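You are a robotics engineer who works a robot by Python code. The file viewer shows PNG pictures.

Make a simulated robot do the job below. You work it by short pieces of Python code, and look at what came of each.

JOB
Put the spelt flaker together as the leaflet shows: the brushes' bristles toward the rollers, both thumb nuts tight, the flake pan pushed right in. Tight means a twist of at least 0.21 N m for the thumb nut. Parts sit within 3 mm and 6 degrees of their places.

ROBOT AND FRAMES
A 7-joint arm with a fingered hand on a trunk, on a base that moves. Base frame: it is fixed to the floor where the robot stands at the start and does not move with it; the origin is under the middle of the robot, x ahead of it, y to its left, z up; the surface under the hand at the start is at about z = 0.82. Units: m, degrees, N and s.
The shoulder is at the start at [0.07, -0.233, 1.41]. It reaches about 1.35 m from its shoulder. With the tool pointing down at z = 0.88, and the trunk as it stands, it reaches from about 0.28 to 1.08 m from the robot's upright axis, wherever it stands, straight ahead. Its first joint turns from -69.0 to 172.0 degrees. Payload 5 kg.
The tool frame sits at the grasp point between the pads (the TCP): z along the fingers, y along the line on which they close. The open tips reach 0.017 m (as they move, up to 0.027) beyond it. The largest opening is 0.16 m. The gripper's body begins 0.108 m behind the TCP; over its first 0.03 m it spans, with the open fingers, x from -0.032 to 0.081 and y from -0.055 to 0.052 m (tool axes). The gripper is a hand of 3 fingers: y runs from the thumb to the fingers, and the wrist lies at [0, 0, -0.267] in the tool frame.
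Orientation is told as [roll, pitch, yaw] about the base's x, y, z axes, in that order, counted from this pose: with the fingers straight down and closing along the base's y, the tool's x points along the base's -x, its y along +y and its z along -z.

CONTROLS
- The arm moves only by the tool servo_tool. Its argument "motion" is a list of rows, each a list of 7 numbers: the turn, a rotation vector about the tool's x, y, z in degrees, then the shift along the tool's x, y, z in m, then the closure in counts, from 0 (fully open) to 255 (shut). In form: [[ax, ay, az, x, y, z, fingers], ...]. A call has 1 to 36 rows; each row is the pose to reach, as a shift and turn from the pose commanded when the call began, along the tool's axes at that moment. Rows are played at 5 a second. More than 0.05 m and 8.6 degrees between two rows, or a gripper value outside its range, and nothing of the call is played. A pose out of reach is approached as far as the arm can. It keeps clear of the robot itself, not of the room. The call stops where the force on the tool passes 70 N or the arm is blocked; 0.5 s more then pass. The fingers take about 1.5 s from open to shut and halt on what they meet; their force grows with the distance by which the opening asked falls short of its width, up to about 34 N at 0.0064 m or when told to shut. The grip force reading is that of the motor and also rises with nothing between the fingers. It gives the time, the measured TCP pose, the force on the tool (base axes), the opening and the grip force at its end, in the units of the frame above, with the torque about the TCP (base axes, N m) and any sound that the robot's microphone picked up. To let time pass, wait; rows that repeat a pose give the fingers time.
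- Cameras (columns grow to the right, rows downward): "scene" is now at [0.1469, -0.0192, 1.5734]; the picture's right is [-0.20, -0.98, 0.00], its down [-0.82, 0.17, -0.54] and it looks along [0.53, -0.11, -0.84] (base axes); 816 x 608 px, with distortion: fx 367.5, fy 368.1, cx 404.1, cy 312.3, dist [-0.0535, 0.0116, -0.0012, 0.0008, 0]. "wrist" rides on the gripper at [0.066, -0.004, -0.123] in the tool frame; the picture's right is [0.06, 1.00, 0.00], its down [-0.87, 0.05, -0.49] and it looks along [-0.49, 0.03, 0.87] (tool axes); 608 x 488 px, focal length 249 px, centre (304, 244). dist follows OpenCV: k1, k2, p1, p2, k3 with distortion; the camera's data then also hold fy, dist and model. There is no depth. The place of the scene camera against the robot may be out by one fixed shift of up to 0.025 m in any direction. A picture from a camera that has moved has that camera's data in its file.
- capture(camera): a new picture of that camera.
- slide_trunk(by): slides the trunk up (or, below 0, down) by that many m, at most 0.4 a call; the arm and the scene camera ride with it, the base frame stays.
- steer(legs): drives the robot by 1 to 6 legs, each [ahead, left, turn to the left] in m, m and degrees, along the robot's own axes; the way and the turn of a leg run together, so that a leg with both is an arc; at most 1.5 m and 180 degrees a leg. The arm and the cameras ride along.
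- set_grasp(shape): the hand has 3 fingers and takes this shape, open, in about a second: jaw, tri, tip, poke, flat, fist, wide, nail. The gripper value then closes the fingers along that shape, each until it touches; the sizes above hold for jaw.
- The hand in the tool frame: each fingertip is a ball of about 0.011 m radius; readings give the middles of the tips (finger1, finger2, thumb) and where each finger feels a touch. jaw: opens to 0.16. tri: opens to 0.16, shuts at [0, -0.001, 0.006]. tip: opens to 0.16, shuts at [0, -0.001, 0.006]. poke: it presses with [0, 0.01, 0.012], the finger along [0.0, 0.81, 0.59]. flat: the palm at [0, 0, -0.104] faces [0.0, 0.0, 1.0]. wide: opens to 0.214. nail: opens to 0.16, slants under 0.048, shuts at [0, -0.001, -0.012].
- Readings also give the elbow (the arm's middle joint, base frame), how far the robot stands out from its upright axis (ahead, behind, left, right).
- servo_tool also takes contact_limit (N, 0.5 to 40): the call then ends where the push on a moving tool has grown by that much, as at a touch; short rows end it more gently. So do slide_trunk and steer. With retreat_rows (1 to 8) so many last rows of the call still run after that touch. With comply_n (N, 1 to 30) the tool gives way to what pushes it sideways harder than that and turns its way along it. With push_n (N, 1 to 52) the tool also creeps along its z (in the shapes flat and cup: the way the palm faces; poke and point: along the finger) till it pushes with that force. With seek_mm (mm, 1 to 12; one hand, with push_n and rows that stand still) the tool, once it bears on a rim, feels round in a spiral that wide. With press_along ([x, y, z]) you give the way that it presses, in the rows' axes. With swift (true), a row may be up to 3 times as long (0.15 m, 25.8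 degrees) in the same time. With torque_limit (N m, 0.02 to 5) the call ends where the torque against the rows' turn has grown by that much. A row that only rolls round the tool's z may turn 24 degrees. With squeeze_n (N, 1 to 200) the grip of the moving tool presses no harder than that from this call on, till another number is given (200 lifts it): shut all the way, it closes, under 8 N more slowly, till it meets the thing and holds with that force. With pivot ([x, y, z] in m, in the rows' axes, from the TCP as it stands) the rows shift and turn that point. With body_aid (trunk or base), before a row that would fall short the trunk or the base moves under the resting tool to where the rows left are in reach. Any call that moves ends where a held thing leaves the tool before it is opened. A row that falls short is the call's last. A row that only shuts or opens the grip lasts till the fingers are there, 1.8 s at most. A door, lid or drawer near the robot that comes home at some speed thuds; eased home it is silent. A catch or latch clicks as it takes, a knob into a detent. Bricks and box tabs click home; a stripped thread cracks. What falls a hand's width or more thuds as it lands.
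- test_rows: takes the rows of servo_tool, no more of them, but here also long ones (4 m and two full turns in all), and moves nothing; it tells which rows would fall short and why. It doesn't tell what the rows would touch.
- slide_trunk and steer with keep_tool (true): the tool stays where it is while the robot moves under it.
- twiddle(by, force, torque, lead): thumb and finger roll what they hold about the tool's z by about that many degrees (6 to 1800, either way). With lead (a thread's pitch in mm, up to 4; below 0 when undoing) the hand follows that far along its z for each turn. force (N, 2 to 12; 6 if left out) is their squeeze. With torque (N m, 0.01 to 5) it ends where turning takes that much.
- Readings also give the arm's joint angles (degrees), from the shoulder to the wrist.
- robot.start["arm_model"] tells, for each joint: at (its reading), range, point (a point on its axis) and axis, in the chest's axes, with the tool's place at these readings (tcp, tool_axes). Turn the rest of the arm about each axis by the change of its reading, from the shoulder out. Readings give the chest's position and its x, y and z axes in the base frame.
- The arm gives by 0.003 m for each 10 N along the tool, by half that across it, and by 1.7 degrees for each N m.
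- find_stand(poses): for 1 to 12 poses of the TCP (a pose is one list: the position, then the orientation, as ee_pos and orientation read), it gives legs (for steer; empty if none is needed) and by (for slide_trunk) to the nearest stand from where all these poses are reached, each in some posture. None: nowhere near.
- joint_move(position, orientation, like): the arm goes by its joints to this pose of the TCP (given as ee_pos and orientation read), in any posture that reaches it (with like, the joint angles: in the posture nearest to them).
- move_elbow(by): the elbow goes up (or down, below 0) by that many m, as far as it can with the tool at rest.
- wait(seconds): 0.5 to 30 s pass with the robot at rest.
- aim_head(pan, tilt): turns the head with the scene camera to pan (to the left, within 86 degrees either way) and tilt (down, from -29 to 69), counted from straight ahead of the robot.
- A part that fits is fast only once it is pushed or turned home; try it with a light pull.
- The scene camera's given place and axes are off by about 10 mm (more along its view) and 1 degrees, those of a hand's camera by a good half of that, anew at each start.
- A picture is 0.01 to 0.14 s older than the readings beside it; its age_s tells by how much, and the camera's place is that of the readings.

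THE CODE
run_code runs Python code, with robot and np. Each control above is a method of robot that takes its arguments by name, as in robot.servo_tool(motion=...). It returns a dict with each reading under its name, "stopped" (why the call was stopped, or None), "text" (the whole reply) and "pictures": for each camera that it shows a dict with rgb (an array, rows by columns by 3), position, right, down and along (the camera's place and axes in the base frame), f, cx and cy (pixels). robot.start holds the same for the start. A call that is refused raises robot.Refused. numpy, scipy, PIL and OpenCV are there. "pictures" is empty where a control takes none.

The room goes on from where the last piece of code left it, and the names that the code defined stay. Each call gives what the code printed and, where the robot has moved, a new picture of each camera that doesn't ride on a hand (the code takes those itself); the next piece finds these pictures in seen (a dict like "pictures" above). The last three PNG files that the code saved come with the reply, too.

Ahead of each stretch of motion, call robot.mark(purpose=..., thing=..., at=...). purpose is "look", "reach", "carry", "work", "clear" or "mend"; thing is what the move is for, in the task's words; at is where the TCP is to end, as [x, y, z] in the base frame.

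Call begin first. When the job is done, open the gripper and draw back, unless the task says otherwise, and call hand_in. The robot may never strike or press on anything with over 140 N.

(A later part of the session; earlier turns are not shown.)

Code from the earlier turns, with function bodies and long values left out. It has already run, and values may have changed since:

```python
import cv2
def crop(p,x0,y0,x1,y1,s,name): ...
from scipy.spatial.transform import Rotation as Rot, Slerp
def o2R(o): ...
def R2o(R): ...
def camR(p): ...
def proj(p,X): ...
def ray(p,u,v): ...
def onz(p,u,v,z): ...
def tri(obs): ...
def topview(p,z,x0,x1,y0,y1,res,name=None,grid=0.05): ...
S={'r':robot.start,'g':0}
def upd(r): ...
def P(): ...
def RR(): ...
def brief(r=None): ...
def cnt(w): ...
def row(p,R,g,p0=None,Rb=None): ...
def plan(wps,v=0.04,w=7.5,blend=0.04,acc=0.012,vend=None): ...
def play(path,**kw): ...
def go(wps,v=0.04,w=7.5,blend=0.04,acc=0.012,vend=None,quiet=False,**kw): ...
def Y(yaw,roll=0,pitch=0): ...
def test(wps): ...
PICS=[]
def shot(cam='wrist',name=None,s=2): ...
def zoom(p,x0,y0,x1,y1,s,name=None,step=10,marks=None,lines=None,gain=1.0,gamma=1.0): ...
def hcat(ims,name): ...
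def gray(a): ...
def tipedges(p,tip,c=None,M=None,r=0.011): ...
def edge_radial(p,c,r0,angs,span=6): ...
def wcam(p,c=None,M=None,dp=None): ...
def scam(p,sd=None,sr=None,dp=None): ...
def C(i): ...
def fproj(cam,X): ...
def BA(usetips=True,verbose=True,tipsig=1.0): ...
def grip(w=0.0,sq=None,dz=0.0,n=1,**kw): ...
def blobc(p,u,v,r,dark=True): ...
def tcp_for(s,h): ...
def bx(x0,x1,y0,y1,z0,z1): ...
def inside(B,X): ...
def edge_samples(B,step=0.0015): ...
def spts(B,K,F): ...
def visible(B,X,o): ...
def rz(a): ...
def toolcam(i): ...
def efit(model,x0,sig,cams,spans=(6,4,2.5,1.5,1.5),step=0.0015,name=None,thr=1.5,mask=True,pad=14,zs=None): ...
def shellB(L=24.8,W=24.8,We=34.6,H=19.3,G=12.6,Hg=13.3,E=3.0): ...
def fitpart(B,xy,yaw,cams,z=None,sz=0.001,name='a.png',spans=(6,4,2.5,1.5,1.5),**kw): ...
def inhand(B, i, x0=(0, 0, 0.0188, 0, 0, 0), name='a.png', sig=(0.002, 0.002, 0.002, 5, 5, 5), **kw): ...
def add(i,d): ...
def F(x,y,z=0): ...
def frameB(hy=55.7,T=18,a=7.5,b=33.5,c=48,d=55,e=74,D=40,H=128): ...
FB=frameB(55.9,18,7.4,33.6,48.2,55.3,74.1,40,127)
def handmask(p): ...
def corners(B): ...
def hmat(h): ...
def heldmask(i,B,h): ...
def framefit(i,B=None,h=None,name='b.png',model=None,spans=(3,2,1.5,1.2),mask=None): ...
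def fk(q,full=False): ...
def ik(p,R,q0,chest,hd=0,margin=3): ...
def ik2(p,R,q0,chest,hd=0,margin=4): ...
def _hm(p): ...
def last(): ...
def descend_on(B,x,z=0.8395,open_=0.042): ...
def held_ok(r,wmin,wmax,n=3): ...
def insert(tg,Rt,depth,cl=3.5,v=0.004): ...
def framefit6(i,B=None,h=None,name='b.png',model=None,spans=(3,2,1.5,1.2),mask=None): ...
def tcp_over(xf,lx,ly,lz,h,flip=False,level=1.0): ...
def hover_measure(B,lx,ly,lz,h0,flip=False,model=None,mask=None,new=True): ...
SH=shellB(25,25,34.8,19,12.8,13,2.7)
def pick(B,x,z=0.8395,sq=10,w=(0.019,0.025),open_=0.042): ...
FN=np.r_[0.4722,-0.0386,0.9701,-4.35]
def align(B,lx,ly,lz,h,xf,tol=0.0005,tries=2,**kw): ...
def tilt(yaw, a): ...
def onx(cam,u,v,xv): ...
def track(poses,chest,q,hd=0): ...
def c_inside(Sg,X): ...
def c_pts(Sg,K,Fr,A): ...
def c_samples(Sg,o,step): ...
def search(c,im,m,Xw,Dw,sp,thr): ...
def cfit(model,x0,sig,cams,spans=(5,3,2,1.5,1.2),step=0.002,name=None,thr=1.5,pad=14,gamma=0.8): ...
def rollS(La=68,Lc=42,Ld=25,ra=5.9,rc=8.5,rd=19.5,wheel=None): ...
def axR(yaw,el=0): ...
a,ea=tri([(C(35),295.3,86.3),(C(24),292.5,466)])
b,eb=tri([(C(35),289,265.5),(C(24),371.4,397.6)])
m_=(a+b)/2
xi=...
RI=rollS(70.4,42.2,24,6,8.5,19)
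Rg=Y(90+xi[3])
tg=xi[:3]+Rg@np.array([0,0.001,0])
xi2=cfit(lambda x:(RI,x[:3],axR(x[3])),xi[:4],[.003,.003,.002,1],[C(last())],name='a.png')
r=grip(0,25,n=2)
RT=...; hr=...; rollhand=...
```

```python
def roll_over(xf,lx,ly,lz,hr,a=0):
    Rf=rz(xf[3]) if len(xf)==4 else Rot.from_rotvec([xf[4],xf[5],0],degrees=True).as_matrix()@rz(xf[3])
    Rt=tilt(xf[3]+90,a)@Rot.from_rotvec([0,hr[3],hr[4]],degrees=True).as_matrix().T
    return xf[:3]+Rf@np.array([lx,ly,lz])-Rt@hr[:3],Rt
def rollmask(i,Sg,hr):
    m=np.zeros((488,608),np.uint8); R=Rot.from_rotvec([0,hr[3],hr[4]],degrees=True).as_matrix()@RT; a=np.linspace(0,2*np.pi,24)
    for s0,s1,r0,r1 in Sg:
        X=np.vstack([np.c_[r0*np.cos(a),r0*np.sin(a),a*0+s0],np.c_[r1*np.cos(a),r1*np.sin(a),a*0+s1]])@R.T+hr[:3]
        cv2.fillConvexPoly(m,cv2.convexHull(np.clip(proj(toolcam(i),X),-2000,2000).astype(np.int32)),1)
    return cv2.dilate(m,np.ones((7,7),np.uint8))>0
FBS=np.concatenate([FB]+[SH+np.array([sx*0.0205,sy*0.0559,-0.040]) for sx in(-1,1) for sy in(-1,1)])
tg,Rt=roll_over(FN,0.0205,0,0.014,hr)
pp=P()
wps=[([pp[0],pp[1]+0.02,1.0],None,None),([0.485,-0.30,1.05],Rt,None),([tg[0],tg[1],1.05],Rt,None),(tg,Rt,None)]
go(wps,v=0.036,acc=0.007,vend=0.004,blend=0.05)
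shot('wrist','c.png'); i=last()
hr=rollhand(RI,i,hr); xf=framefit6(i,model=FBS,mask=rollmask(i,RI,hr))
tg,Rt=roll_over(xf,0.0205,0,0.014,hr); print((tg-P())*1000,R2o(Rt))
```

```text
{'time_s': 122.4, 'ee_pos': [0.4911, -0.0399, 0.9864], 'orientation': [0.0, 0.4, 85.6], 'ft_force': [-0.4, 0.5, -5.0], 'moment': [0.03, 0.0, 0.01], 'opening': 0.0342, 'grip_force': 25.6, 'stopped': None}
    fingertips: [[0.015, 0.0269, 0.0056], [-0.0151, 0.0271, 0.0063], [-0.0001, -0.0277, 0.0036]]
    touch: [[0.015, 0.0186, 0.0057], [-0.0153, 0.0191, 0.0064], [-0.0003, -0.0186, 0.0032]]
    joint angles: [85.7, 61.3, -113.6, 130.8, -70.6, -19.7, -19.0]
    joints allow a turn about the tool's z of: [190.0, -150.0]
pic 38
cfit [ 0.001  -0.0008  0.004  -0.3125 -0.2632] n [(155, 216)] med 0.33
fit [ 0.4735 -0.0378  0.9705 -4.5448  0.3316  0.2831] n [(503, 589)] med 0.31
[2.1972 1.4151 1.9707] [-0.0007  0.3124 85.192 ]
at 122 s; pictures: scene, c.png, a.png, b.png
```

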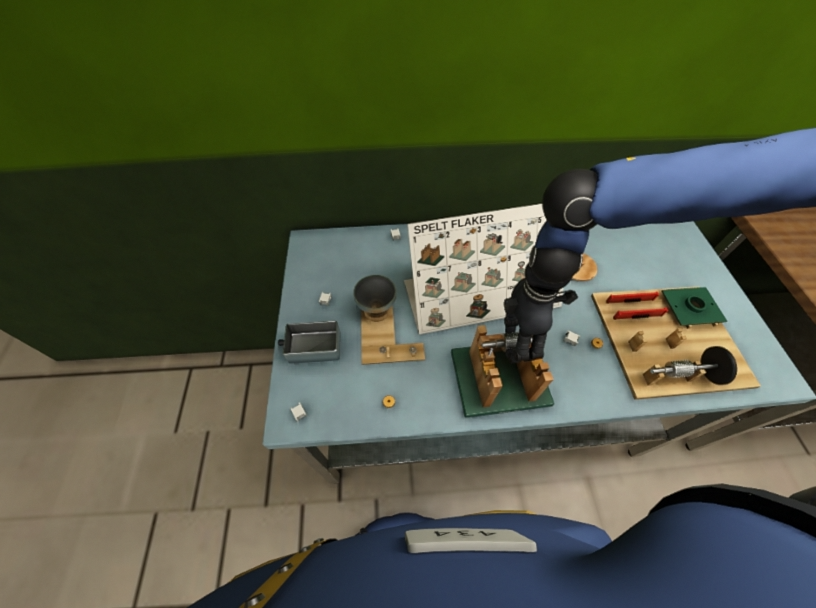

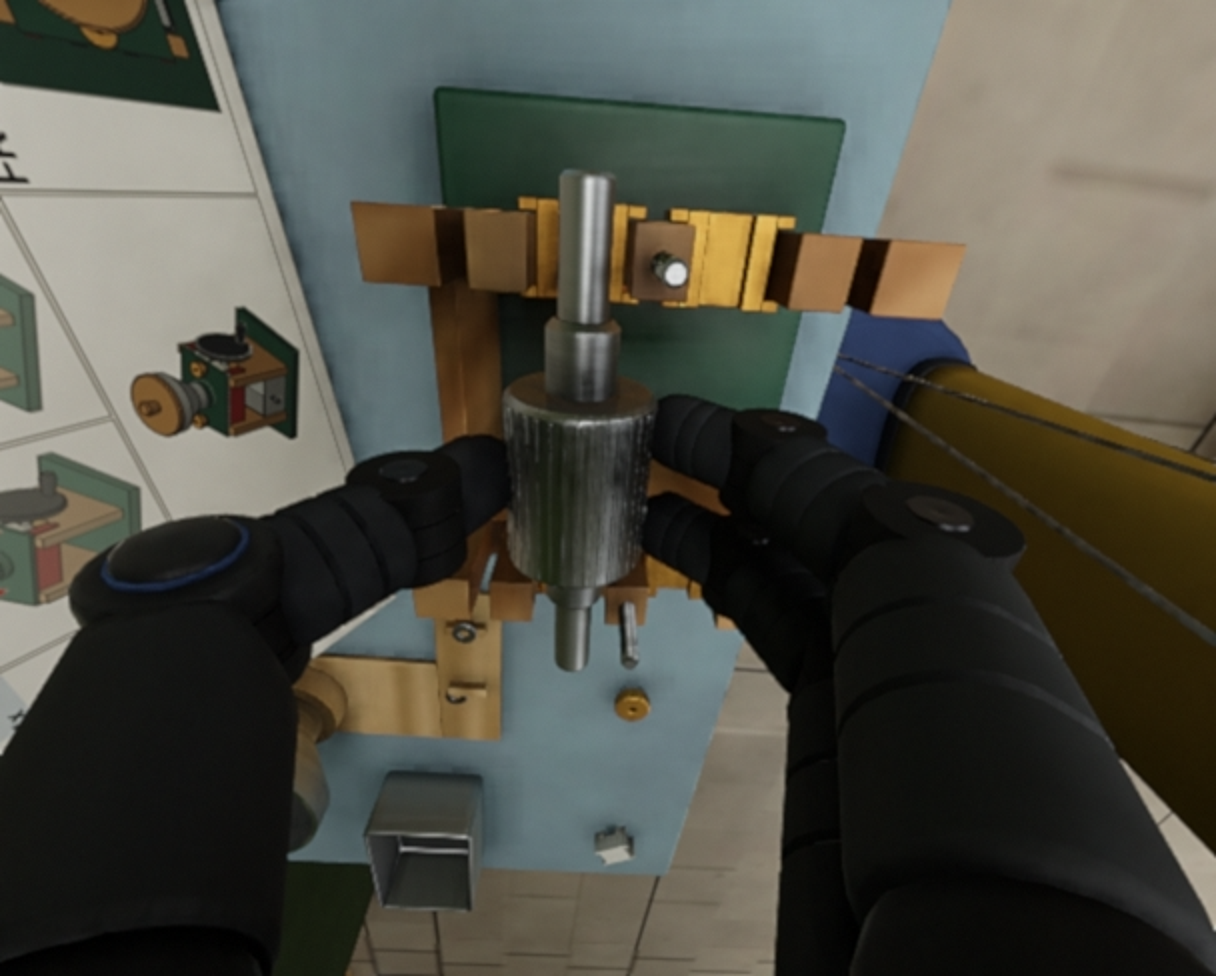

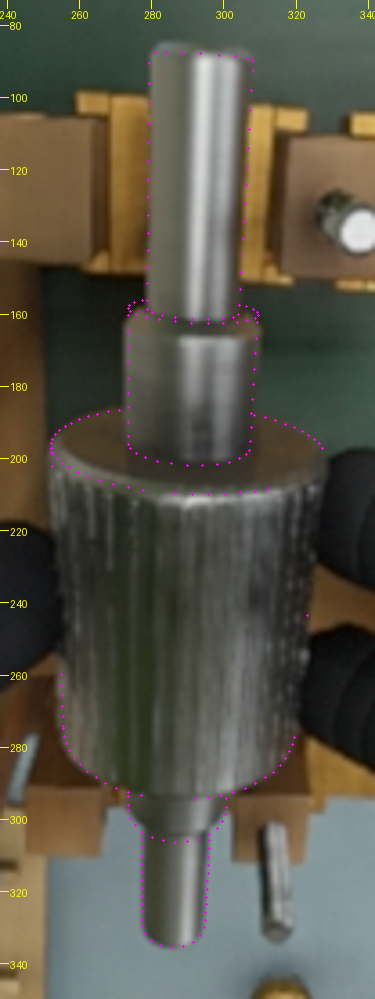

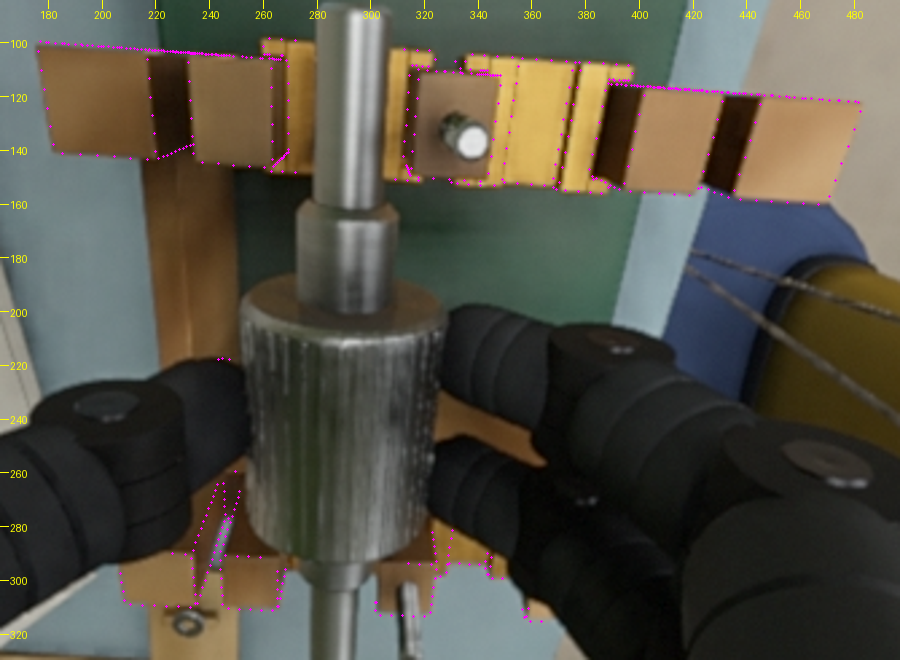

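```python
tg,Rt=roll_over(xf,0.0205,0,-0.007,hr)
go([(tg+[0,0,0.012],RR(),None),(tg,RR(),None)],v=0.005,acc=0.002,blend=0.005,quiet=True)
shot('wrist'); i=last()
hr=rollhand(RI,i,hr); xf=framefit6(i,model=FBS,mask=rollmask(i,RI,hr))
tg,Rt=roll_over(xf,0.0205,0,-0.007,hr); print((tg-P())*1000,R2o(Rt),S['r']['orientation'],S['r']['ft_force'])
```

```text
pic 39
cfit [ 0.0018 -0.0008  0.0025  0.4064  0.0077] n [(157, 224)] med 0.28
fit [ 0.4739 -0.0369  0.9709 -4.4524  0.3801  0.5255] n [(408, 523)] med 0.32
[-0.4977  0.7921 -0.7716] [-0.     -0.4064 85.5553] [0.0, 0.4, 85.6] [-1.0, -0.4, -4.8]
at 125 s; pictures: scene, a.png, b.png
```

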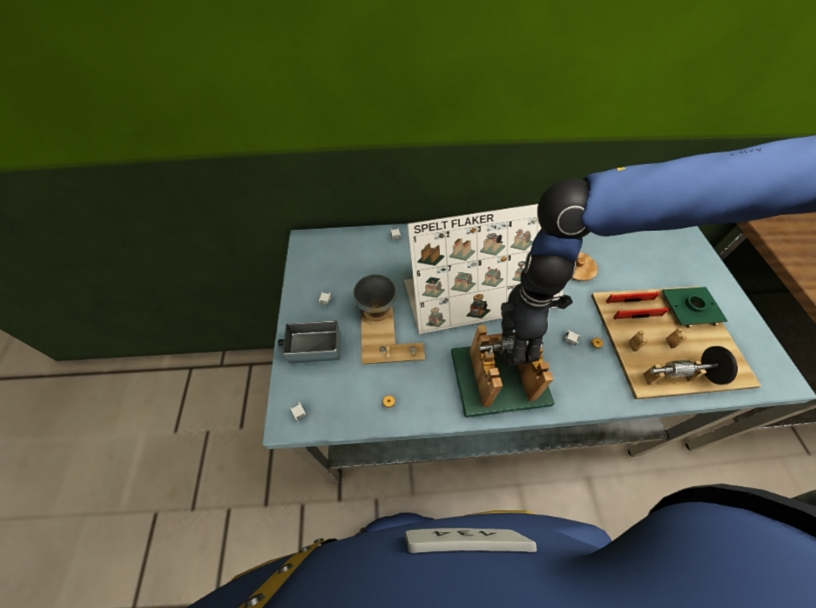

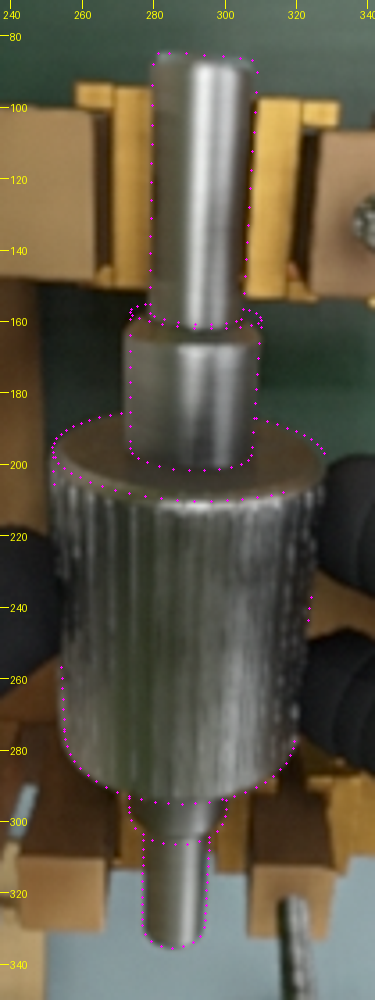

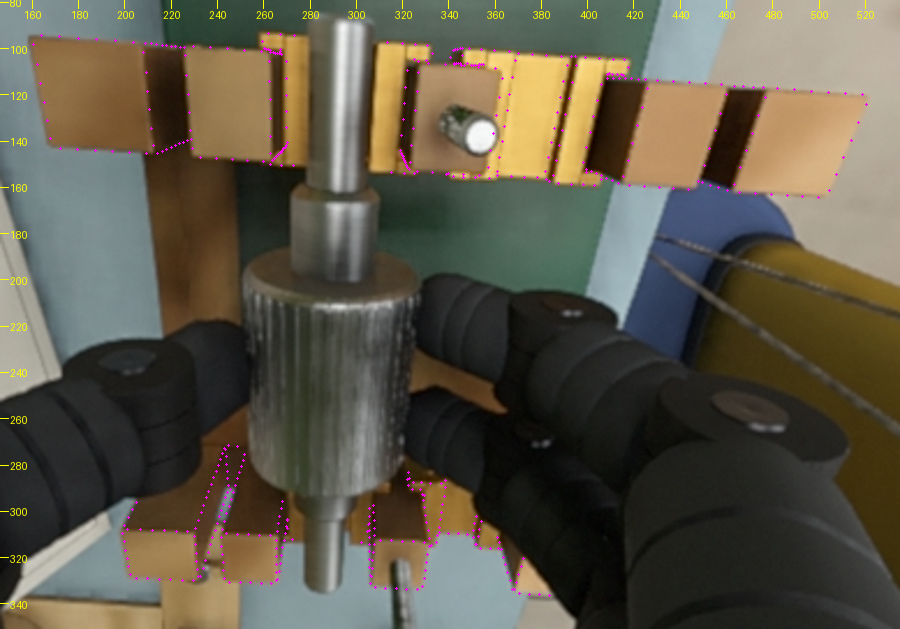

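```python
pp=P(); t=pp+[-0.0004,0.0004,0]
r=go([(t-[0,0,0.002],RR(),None),(t-[0,0,0.021],RR(),None)],v=0.002,acc=0.0015,blend=0.001,contact_limit=6.5)
print(pp, 'expected seat z',xf[2]-0.021+0.0034)
shot('wrist','c.png',s=2)
```

```text
{'time_s': 126.8, 'ee_pos': [0.4937, -0.0363, 0.9548], 'orientation': [0.0, 0.3, 85.6], 'ft_force': [0.6, -0.6, -4.2], 'moment': [0.01, 0.01, 0.01], 'opening': 0.0345, 'grip_force': 24.5, 'stopped': "stopped in row 9: the force on the tool changed by as much as was asked; the commanded pose now lies on the row's line, as far along as the tool got"}
    fingertips: [[0.015, 0.0269, 0.0056], [-0.0151, 0.0271, 0.0063], [-0.0001, -0.0277, 0.0036]]
    touch: [[0.0149, 0.0193, 0.0058], [-0.0148, 0.0187, 0.0055], [-0.0006, -0.0195, 0.004]]
    joint angles: [82.5, 60.2, -113.9, 128.3, -68.1, -22.0, -20.9]
    joints allow a turn about the tool's z of: [190.0, -150.0]
    stopped in row 9: the force on the tool changed by as much as was asked; the commanded pose now lies on the row's line, as far along as the tool got
[ 0.4941 -0.0374  0.967 ] expected seat z 0.9533034628835784
pic 40
at 127 s; pictures: scene, c.png
```

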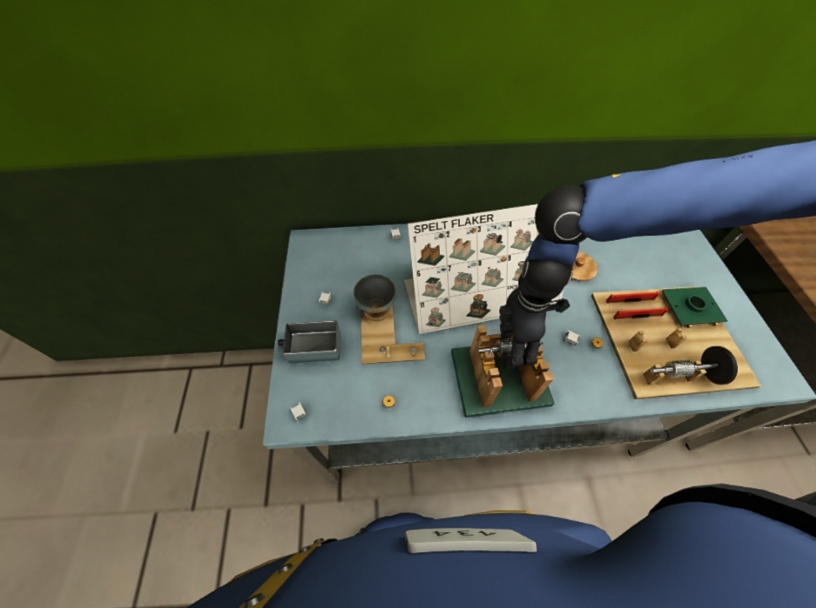

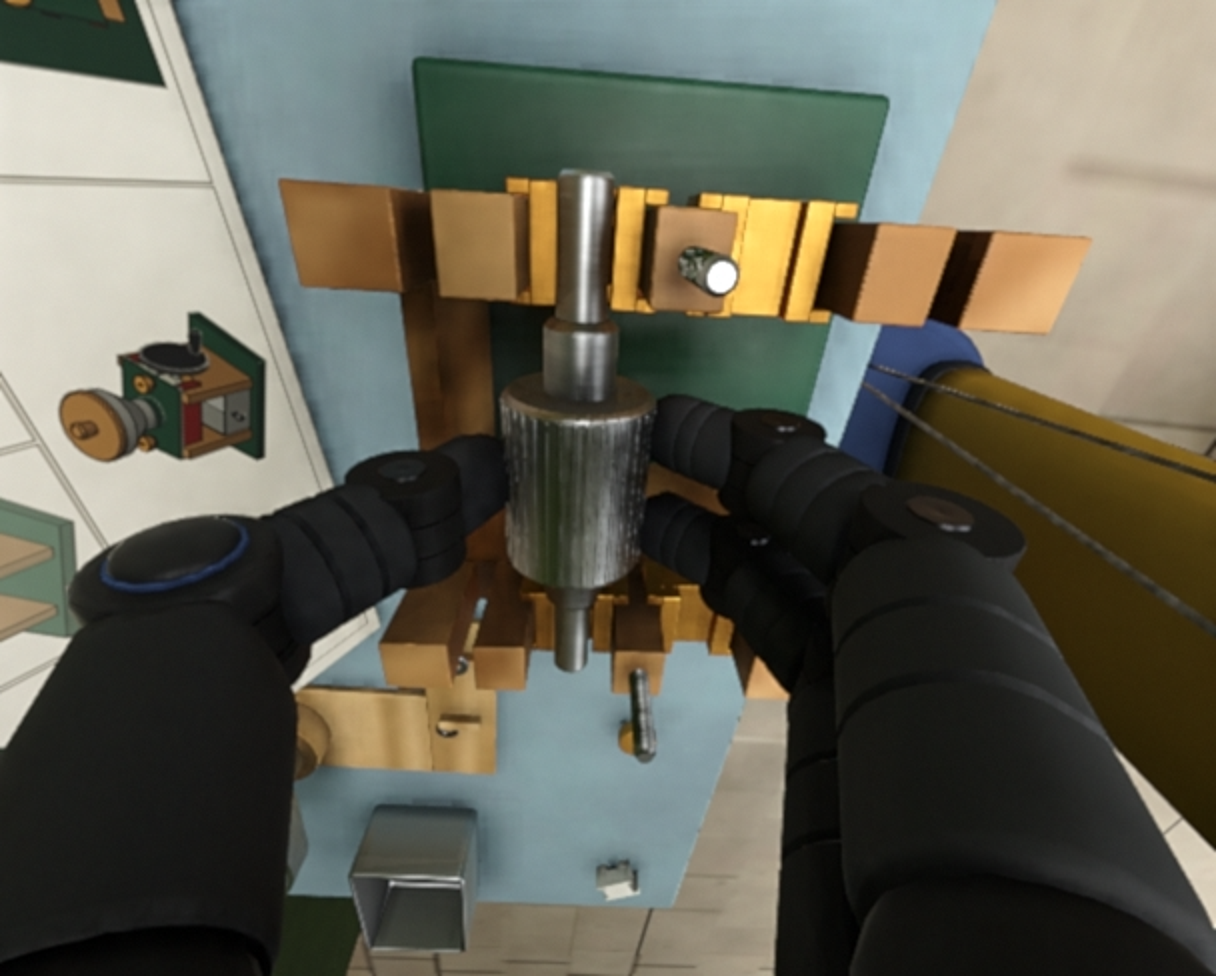

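```python
i=last()
hr2=rollhand(RI,i,[0.0013,-0.0008,0.0034,0,0]); xf=framefit6(i,model=FBS,mask=rollmask(i,RI,hr))
def inframe(xf,X):
    Rf=Rot.from_rotvec([xf[4],xf[5],0],degrees=True).as_matrix()@rz(xf[3]); return Rf.T@(X-xf[:3])*1000
print(inframe(xf,P()+RR()@hr2[:3]),inframe(xf,P()+RR()@np.array([0.0013,-0.0008,0.0034])))
hcat([zoom(PICS[i],245,80,340,180,8,gamma=0.8),zoom(PICS[i],245,270,340,350,8,gamma=0.6)],'c.png')
```

```text
cfit [ 0.0017 -0.0011  0.0026  0.0332 -0.3849] n [(151, 227)] med 0.29
fit [ 0.4739 -0.0368  0.9706 -4.4277  0.5112  0.5741] n [(433, 566)] med 0.35
[ 20.9574   0.1904 -18.1396] [ 20.6901   0.5913 -18.9535]
at 127 s; pictures: a.png, b.png, c.png
```

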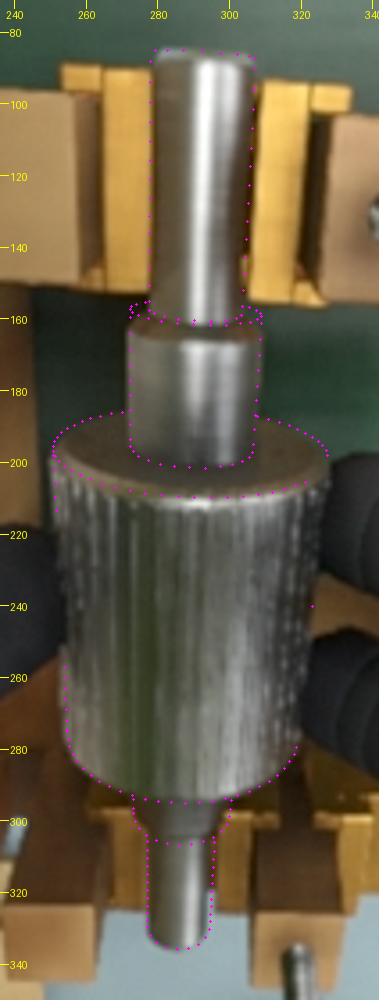

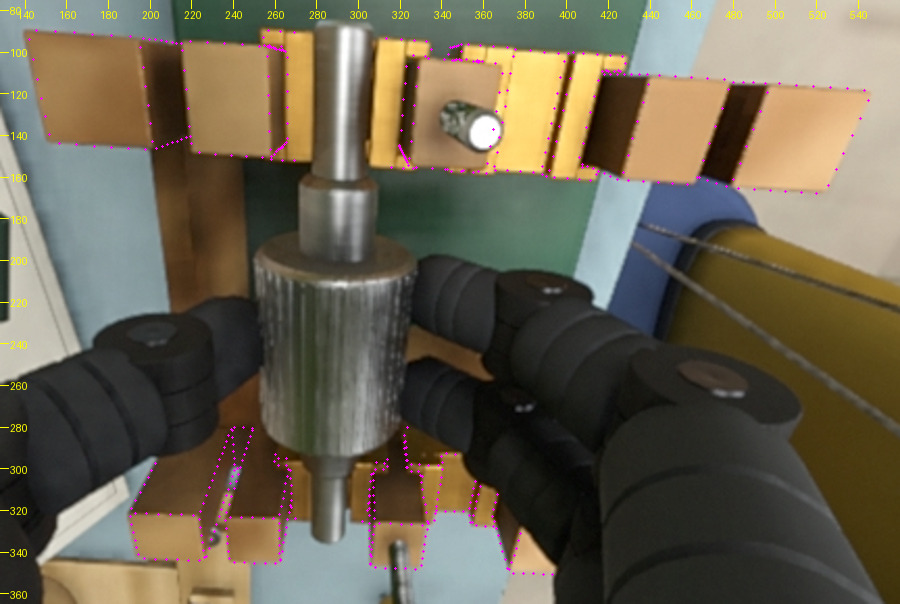

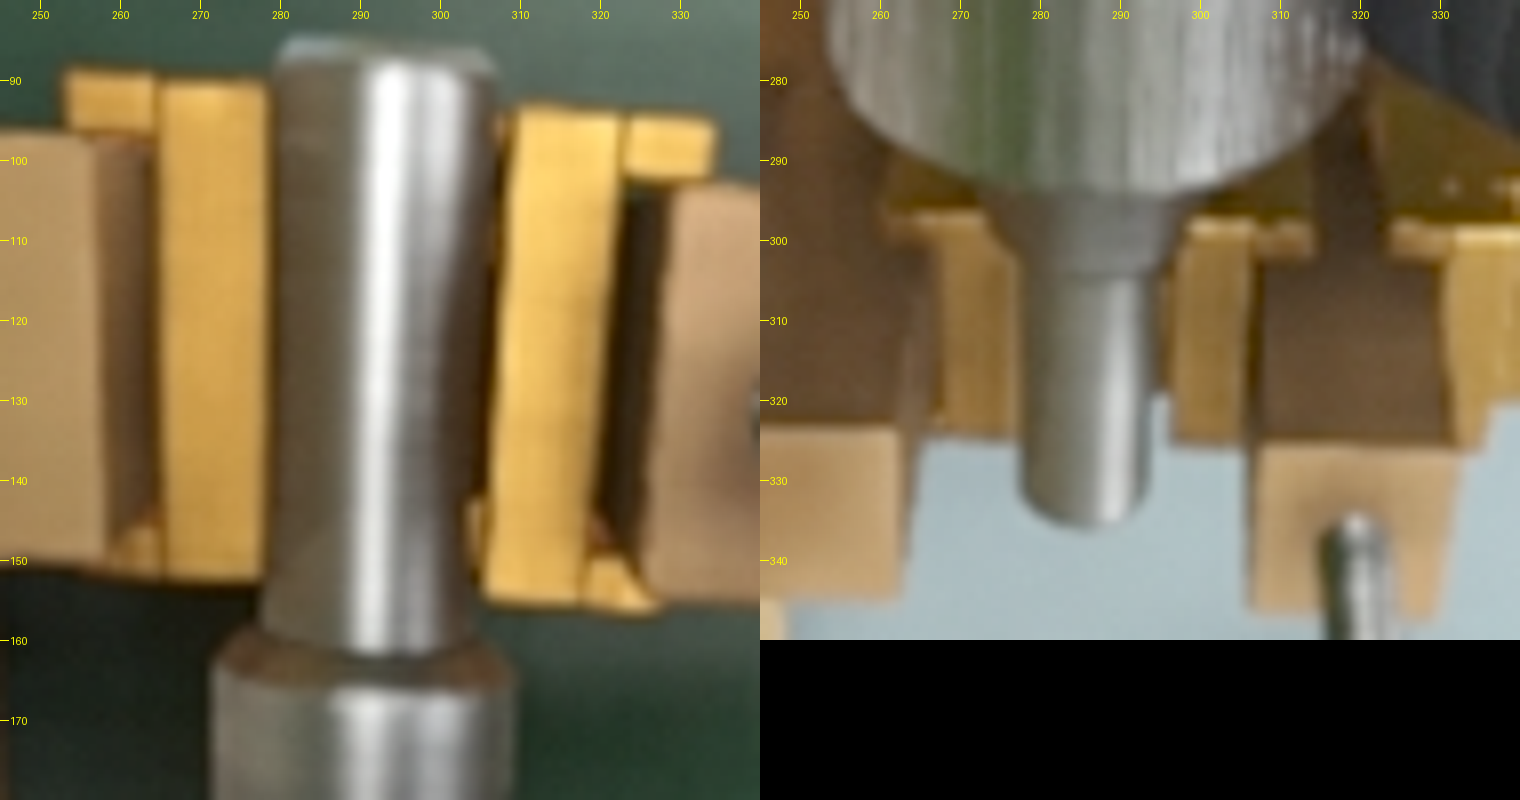

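```python
pp=P(); t=pp+[-0.0008,-0.0002,0]
r=go([(t-[0,0,0.0003],RR(),None),(t-[0,0,0.006],RR(),None)],v=0.001,acc=0.001,blend=0.001,contact_limit=7)
```

```text
{'time_s': 128.4, 'ee_pos': [0.4916, -0.0376, 0.9559], 'orientation': [0.0, 0.3, 85.6], 'ft_force': [-0.2, -0.3, -4.4], 'moment': [0.09, 0.0, 0.0], 'opening': 0.0343, 'grip_force': 24.7, 'stopped': "stopped in row 5: the force on the tool changed by as much as was asked; the commanded pose now lies on the row's line, as far along as the tool got"}
    fingertips: [[0.0149, 0.0259, 0.0056], [-0.0144, 0.0258, 0.0068], [-0.0001, -0.0277, 0.0036]]
    touch: [[0.0142, 0.0186, 0.0067], [-0.0151, 0.0188, 0.0064], [-0.0004, -0.0205, 0.004]]
    joint angles: [82.4, 60.3, -113.8, 128.4, -68.1, -22.0, -21.0]
    joints allow a turn about the tool's z of: [190.0, -150.0]
    stopped in row 5: the force on the tool changed by as much as was asked; the commanded pose now lies on the row's line, as far along as the tool got
at 128 s; pictures: scene
```

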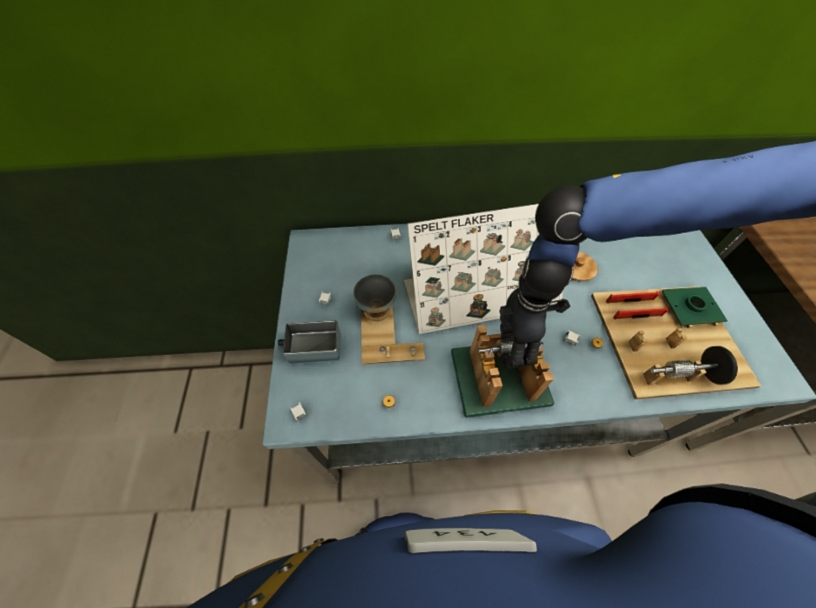

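```python
robot.mark(purpose="clear",thing="plain roller",at=[0.492,-0.038,1.04])
grip(0.050)
shot('wrist'); i=last()
hr2=rollhand(RI,i,[0.0013,-0.0008,0.004,0,0]); xf=framefit6(i,model=FBS,mask=rollmask(i,RI,hr2))
print(inframe(xf,P()+RR()@hr2[:3]))
hcat([zoom(PICS[i],245,80,340,180,8,gamma=0.8),zoom(PICS[i],245,270,340,350,8,gamma=0.6)],'c.png')
```

```text
{'time_s': 129.5, 'ee_pos': [0.4914, -0.0378, 0.9542], 'orientation': [0.0, 0.4, 85.6], 'ft_force': [0.2, -0.2, 0.1], 'moment': [0.01, 0.02, 0.0], 'opening': 0.0499, 'grip_force': 0.0, 'stopped': None}
    mean force: [0.06, -0.2, -0.08]
    fingertips: [[0.0149, 0.0346, 0.0058], [-0.0147, 0.0357, 0.0062], [0.0003, -0.0366, 0.0048]]
    joint angles: [82.3, 60.3, -113.8, 128.4, -68.1, -22.1, -20.9]
    joints allow a turn about the tool's z of: [190.0, -150.0]
pic 41
cfit [ 0.0019 -0.002   0.002  -0.0232 -0.0097] n [(177, 268)] med 0.29
fit [ 0.4732 -0.0383  0.9705 -4.394   0.3878  0.6255] n [(460, 601)] med 0.32
[ 20.3013  -0.1769 -18.0931]
at 130 s; pictures: scene, a.png, b.png, c.png
```

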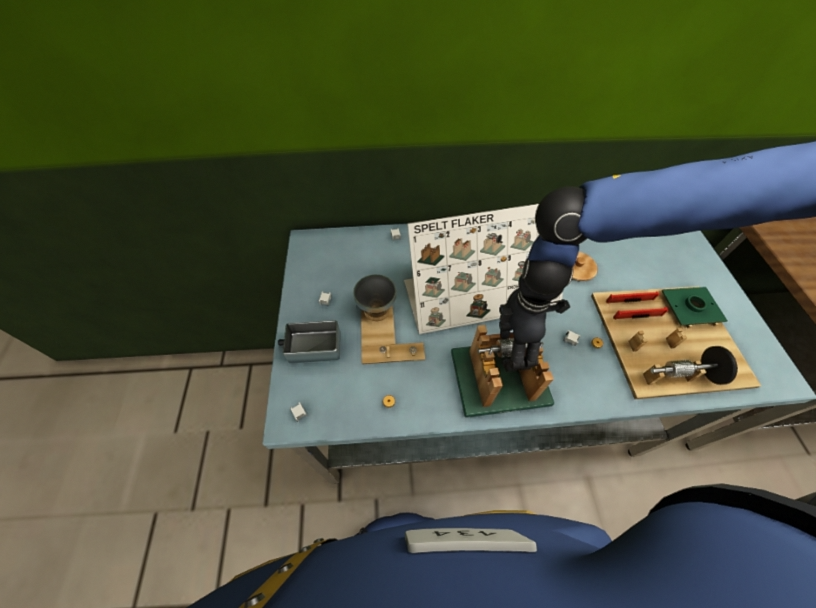

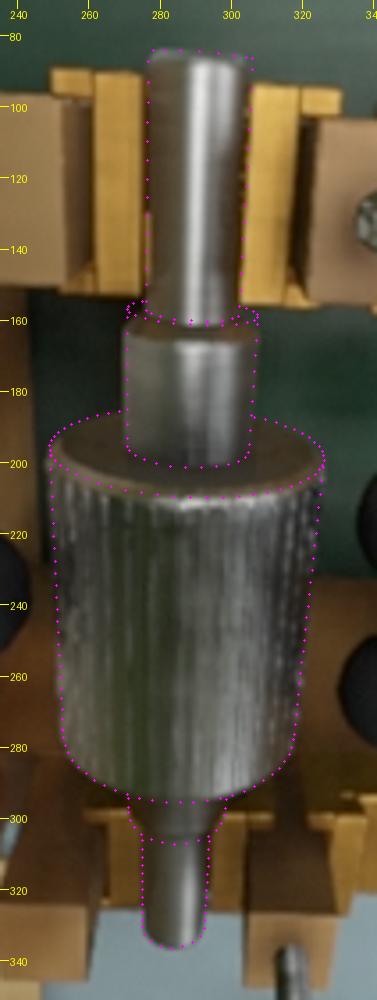

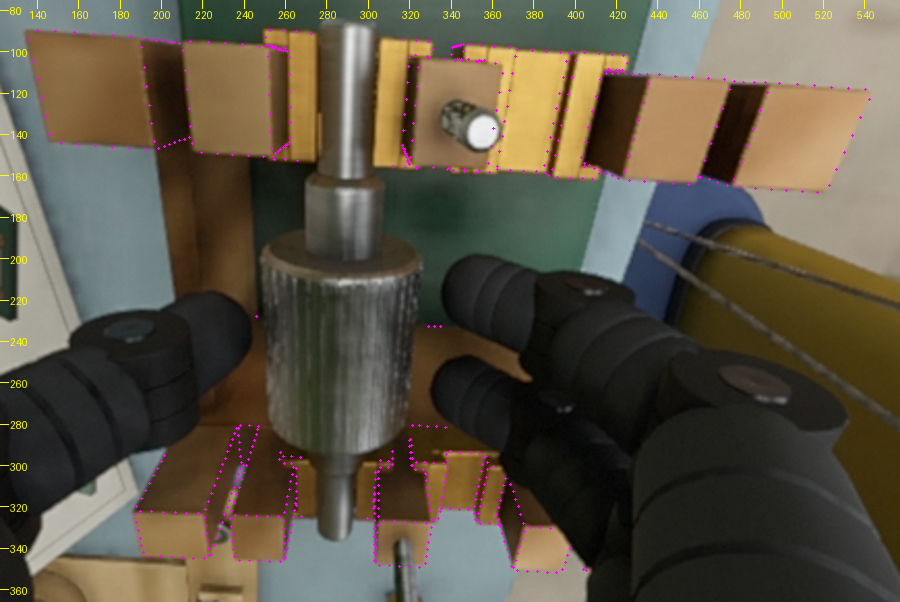

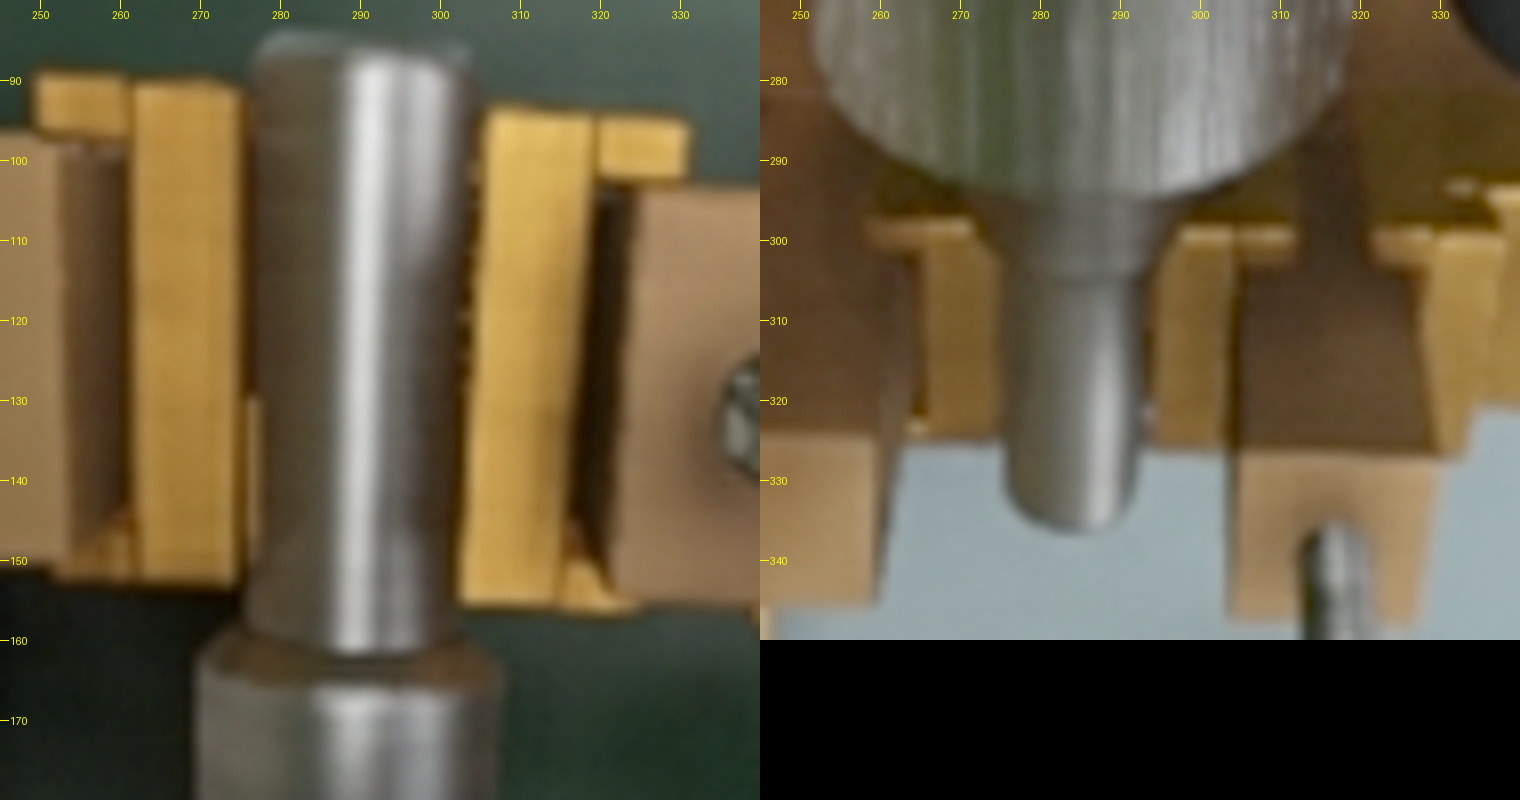

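```python
pp=P()
go([(pp+[0,0,0.10],RR(),None)],v=0.04,acc=0.012,quiet=True)
shot('wrist','c.png')
robot.mark(purpose="reach",thing="crank roller",at=[0.381,-0.462,0.888])
r=upd(robot.steer(legs=[[-0.2,0,0]])); brief(); print(r['robot x, y, heading'],r['chest position'])
Rg=tilt(90-7.1,48); cc=np.array([0.3818,-0.4572,0.8872]); 
hc0=np.array([-0.005,-0.0008,0.0036])
tgc=cc-Rg@hc0; pre=tgc-Rg[:,2]*0.07
Rp=tilt(85.6,48); pl=FN[:3]+rz(FN[3])@np.array([-0.0205,0,-0.02])-Rp@hc0
test([([0.30,-0.30,1.03],tilt(84,35)),(pre,Rg),(tgc,Rg),(tgc+[0,0,0.12],Rg),(pl+[-0.02,-0.15,0.09],Rp),(pl+[0,0,0.09],Rp),(pl,Rp),(pl-Rp[:,2]*0.1,Rp)])
```

```text
pic 42
{'time_s': 132.7, 'ee_pos': [0.2954, -0.0375, 1.0511], 'orientation': [0.1, 0.3, 85.6], 'ft_force': [-0.3, 0.3, 0.1], 'moment': [0.02, -0.02, 0.0], 'opening': 0.0505, 'grip_force': 0.0, 'stopped': None}
    fingertips: [[0.0149, 0.0346, 0.0058], [-0.0151, 0.0354, 0.0051], [0.0003, -0.0366, 0.0048]]
    joint angles: [93.9, 62.0, -113.9, 134.9, -74.5, -13.4, -15.0]
[-0.1985, 0.2998, -0.0] [-0.1934, 0.2914, 1.5332]
every row is in reach
fingertips at the last pose, as now bent (base frame): [[0.35, -0.05, 0.992], [0.352, -0.02, 0.991], [0.399, -0.038, 1.046]]
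at 133 s; pictures: scene, c.png
```

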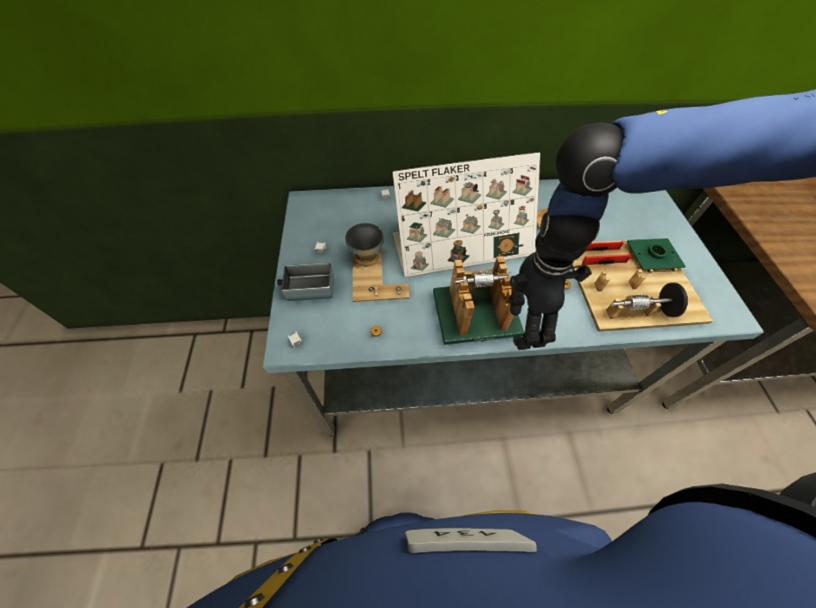

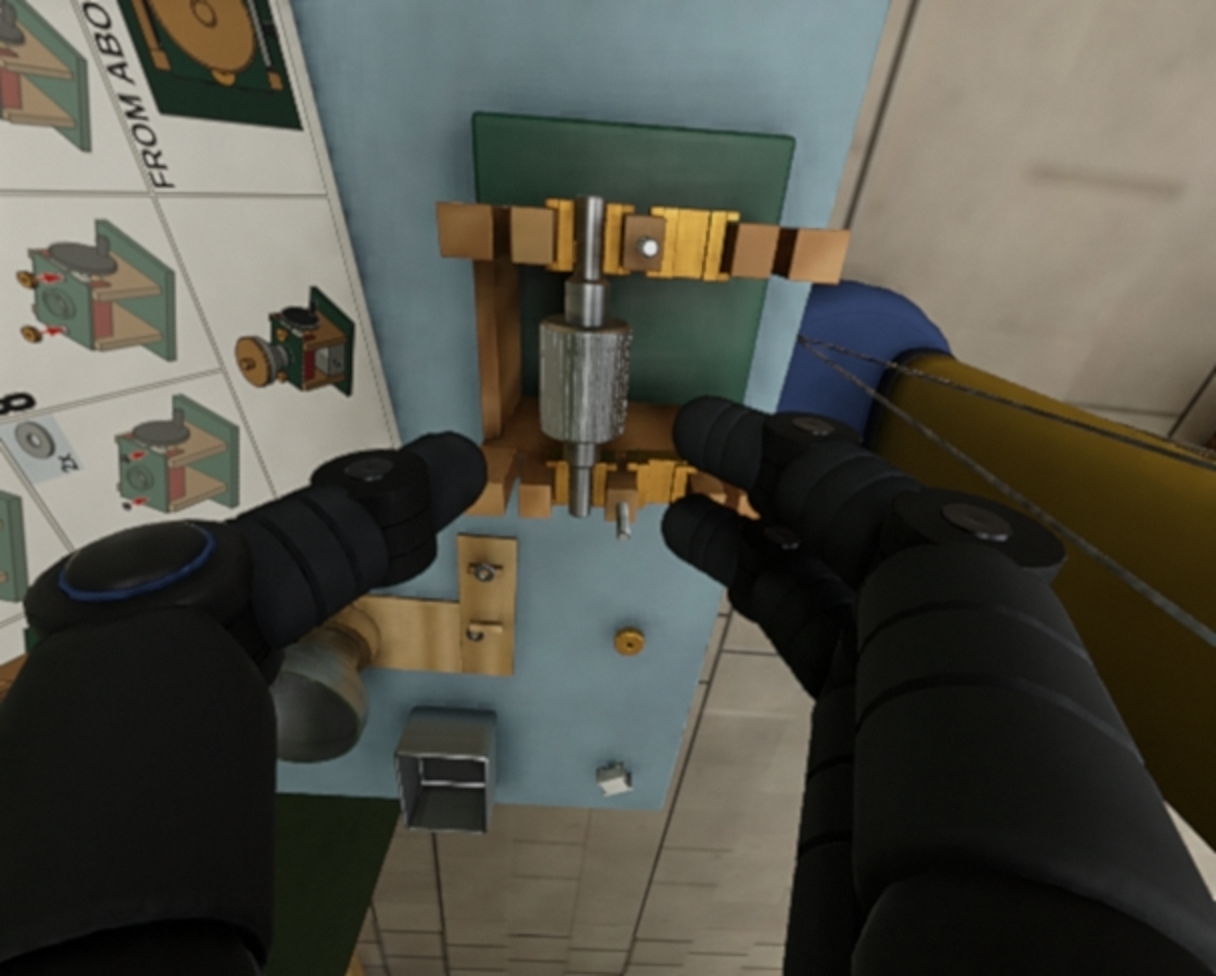

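```python
go([([0.30,-0.33,1.02],tilt(84,38),cnt(0.058)),(pre-Rg[:,2]*0.03,Rg,None),(pre,Rg,None)],v=0.042,w=7,acc=0.01,vend=0.006,blend=0.06)
shot('wrist','b.png')
RC=rollS(70.4,42.2,24,6,8.5,19,(97.5,12,47.3))
RCn=RC[:-1].copy(); RCn[0,0]=-0.0975
xc=cfit(lambda x:(RCn,x[:3],axR(x[3])),[*cc,-7.1],[.003,.003,.002,1],[C(last())],name='a.png',spans=(6,4,3,2,1.5,1.2))
print(RR().T@(xc[:3]-P()))
```

```text
{'time_s': 136.3, 'ee_pos': [0.3229, -0.4537, 0.9387], 'orientation': [-48.0, 0.3, 83.2], 'ft_force': [-0.1, -0.5, -0.3], 'moment': [0.02, -0.01, -0.02], 'opening': 0.0578, 'grip_force': 0.1, 'stopped': None}
    fingertips: [[0.0153, 0.0397, 0.0063], [-0.0152, 0.0392, 0.0064], [-0.001, -0.0417, 0.0048]]
    joint angles: [77.7, 99.0, -132.7, 109.0, 13.5, -16.1, -94.8]
    joints allow a turn about the tool's z of: [270.0, -80.0]
pic 43
cfit [ 0.3796 -0.4556  0.8863 -6.8615] n [(250, 302)] med 0.31
[-0.0051  0.0011  0.0771]
at 136 s; pictures: scene, b.png, a.png
```

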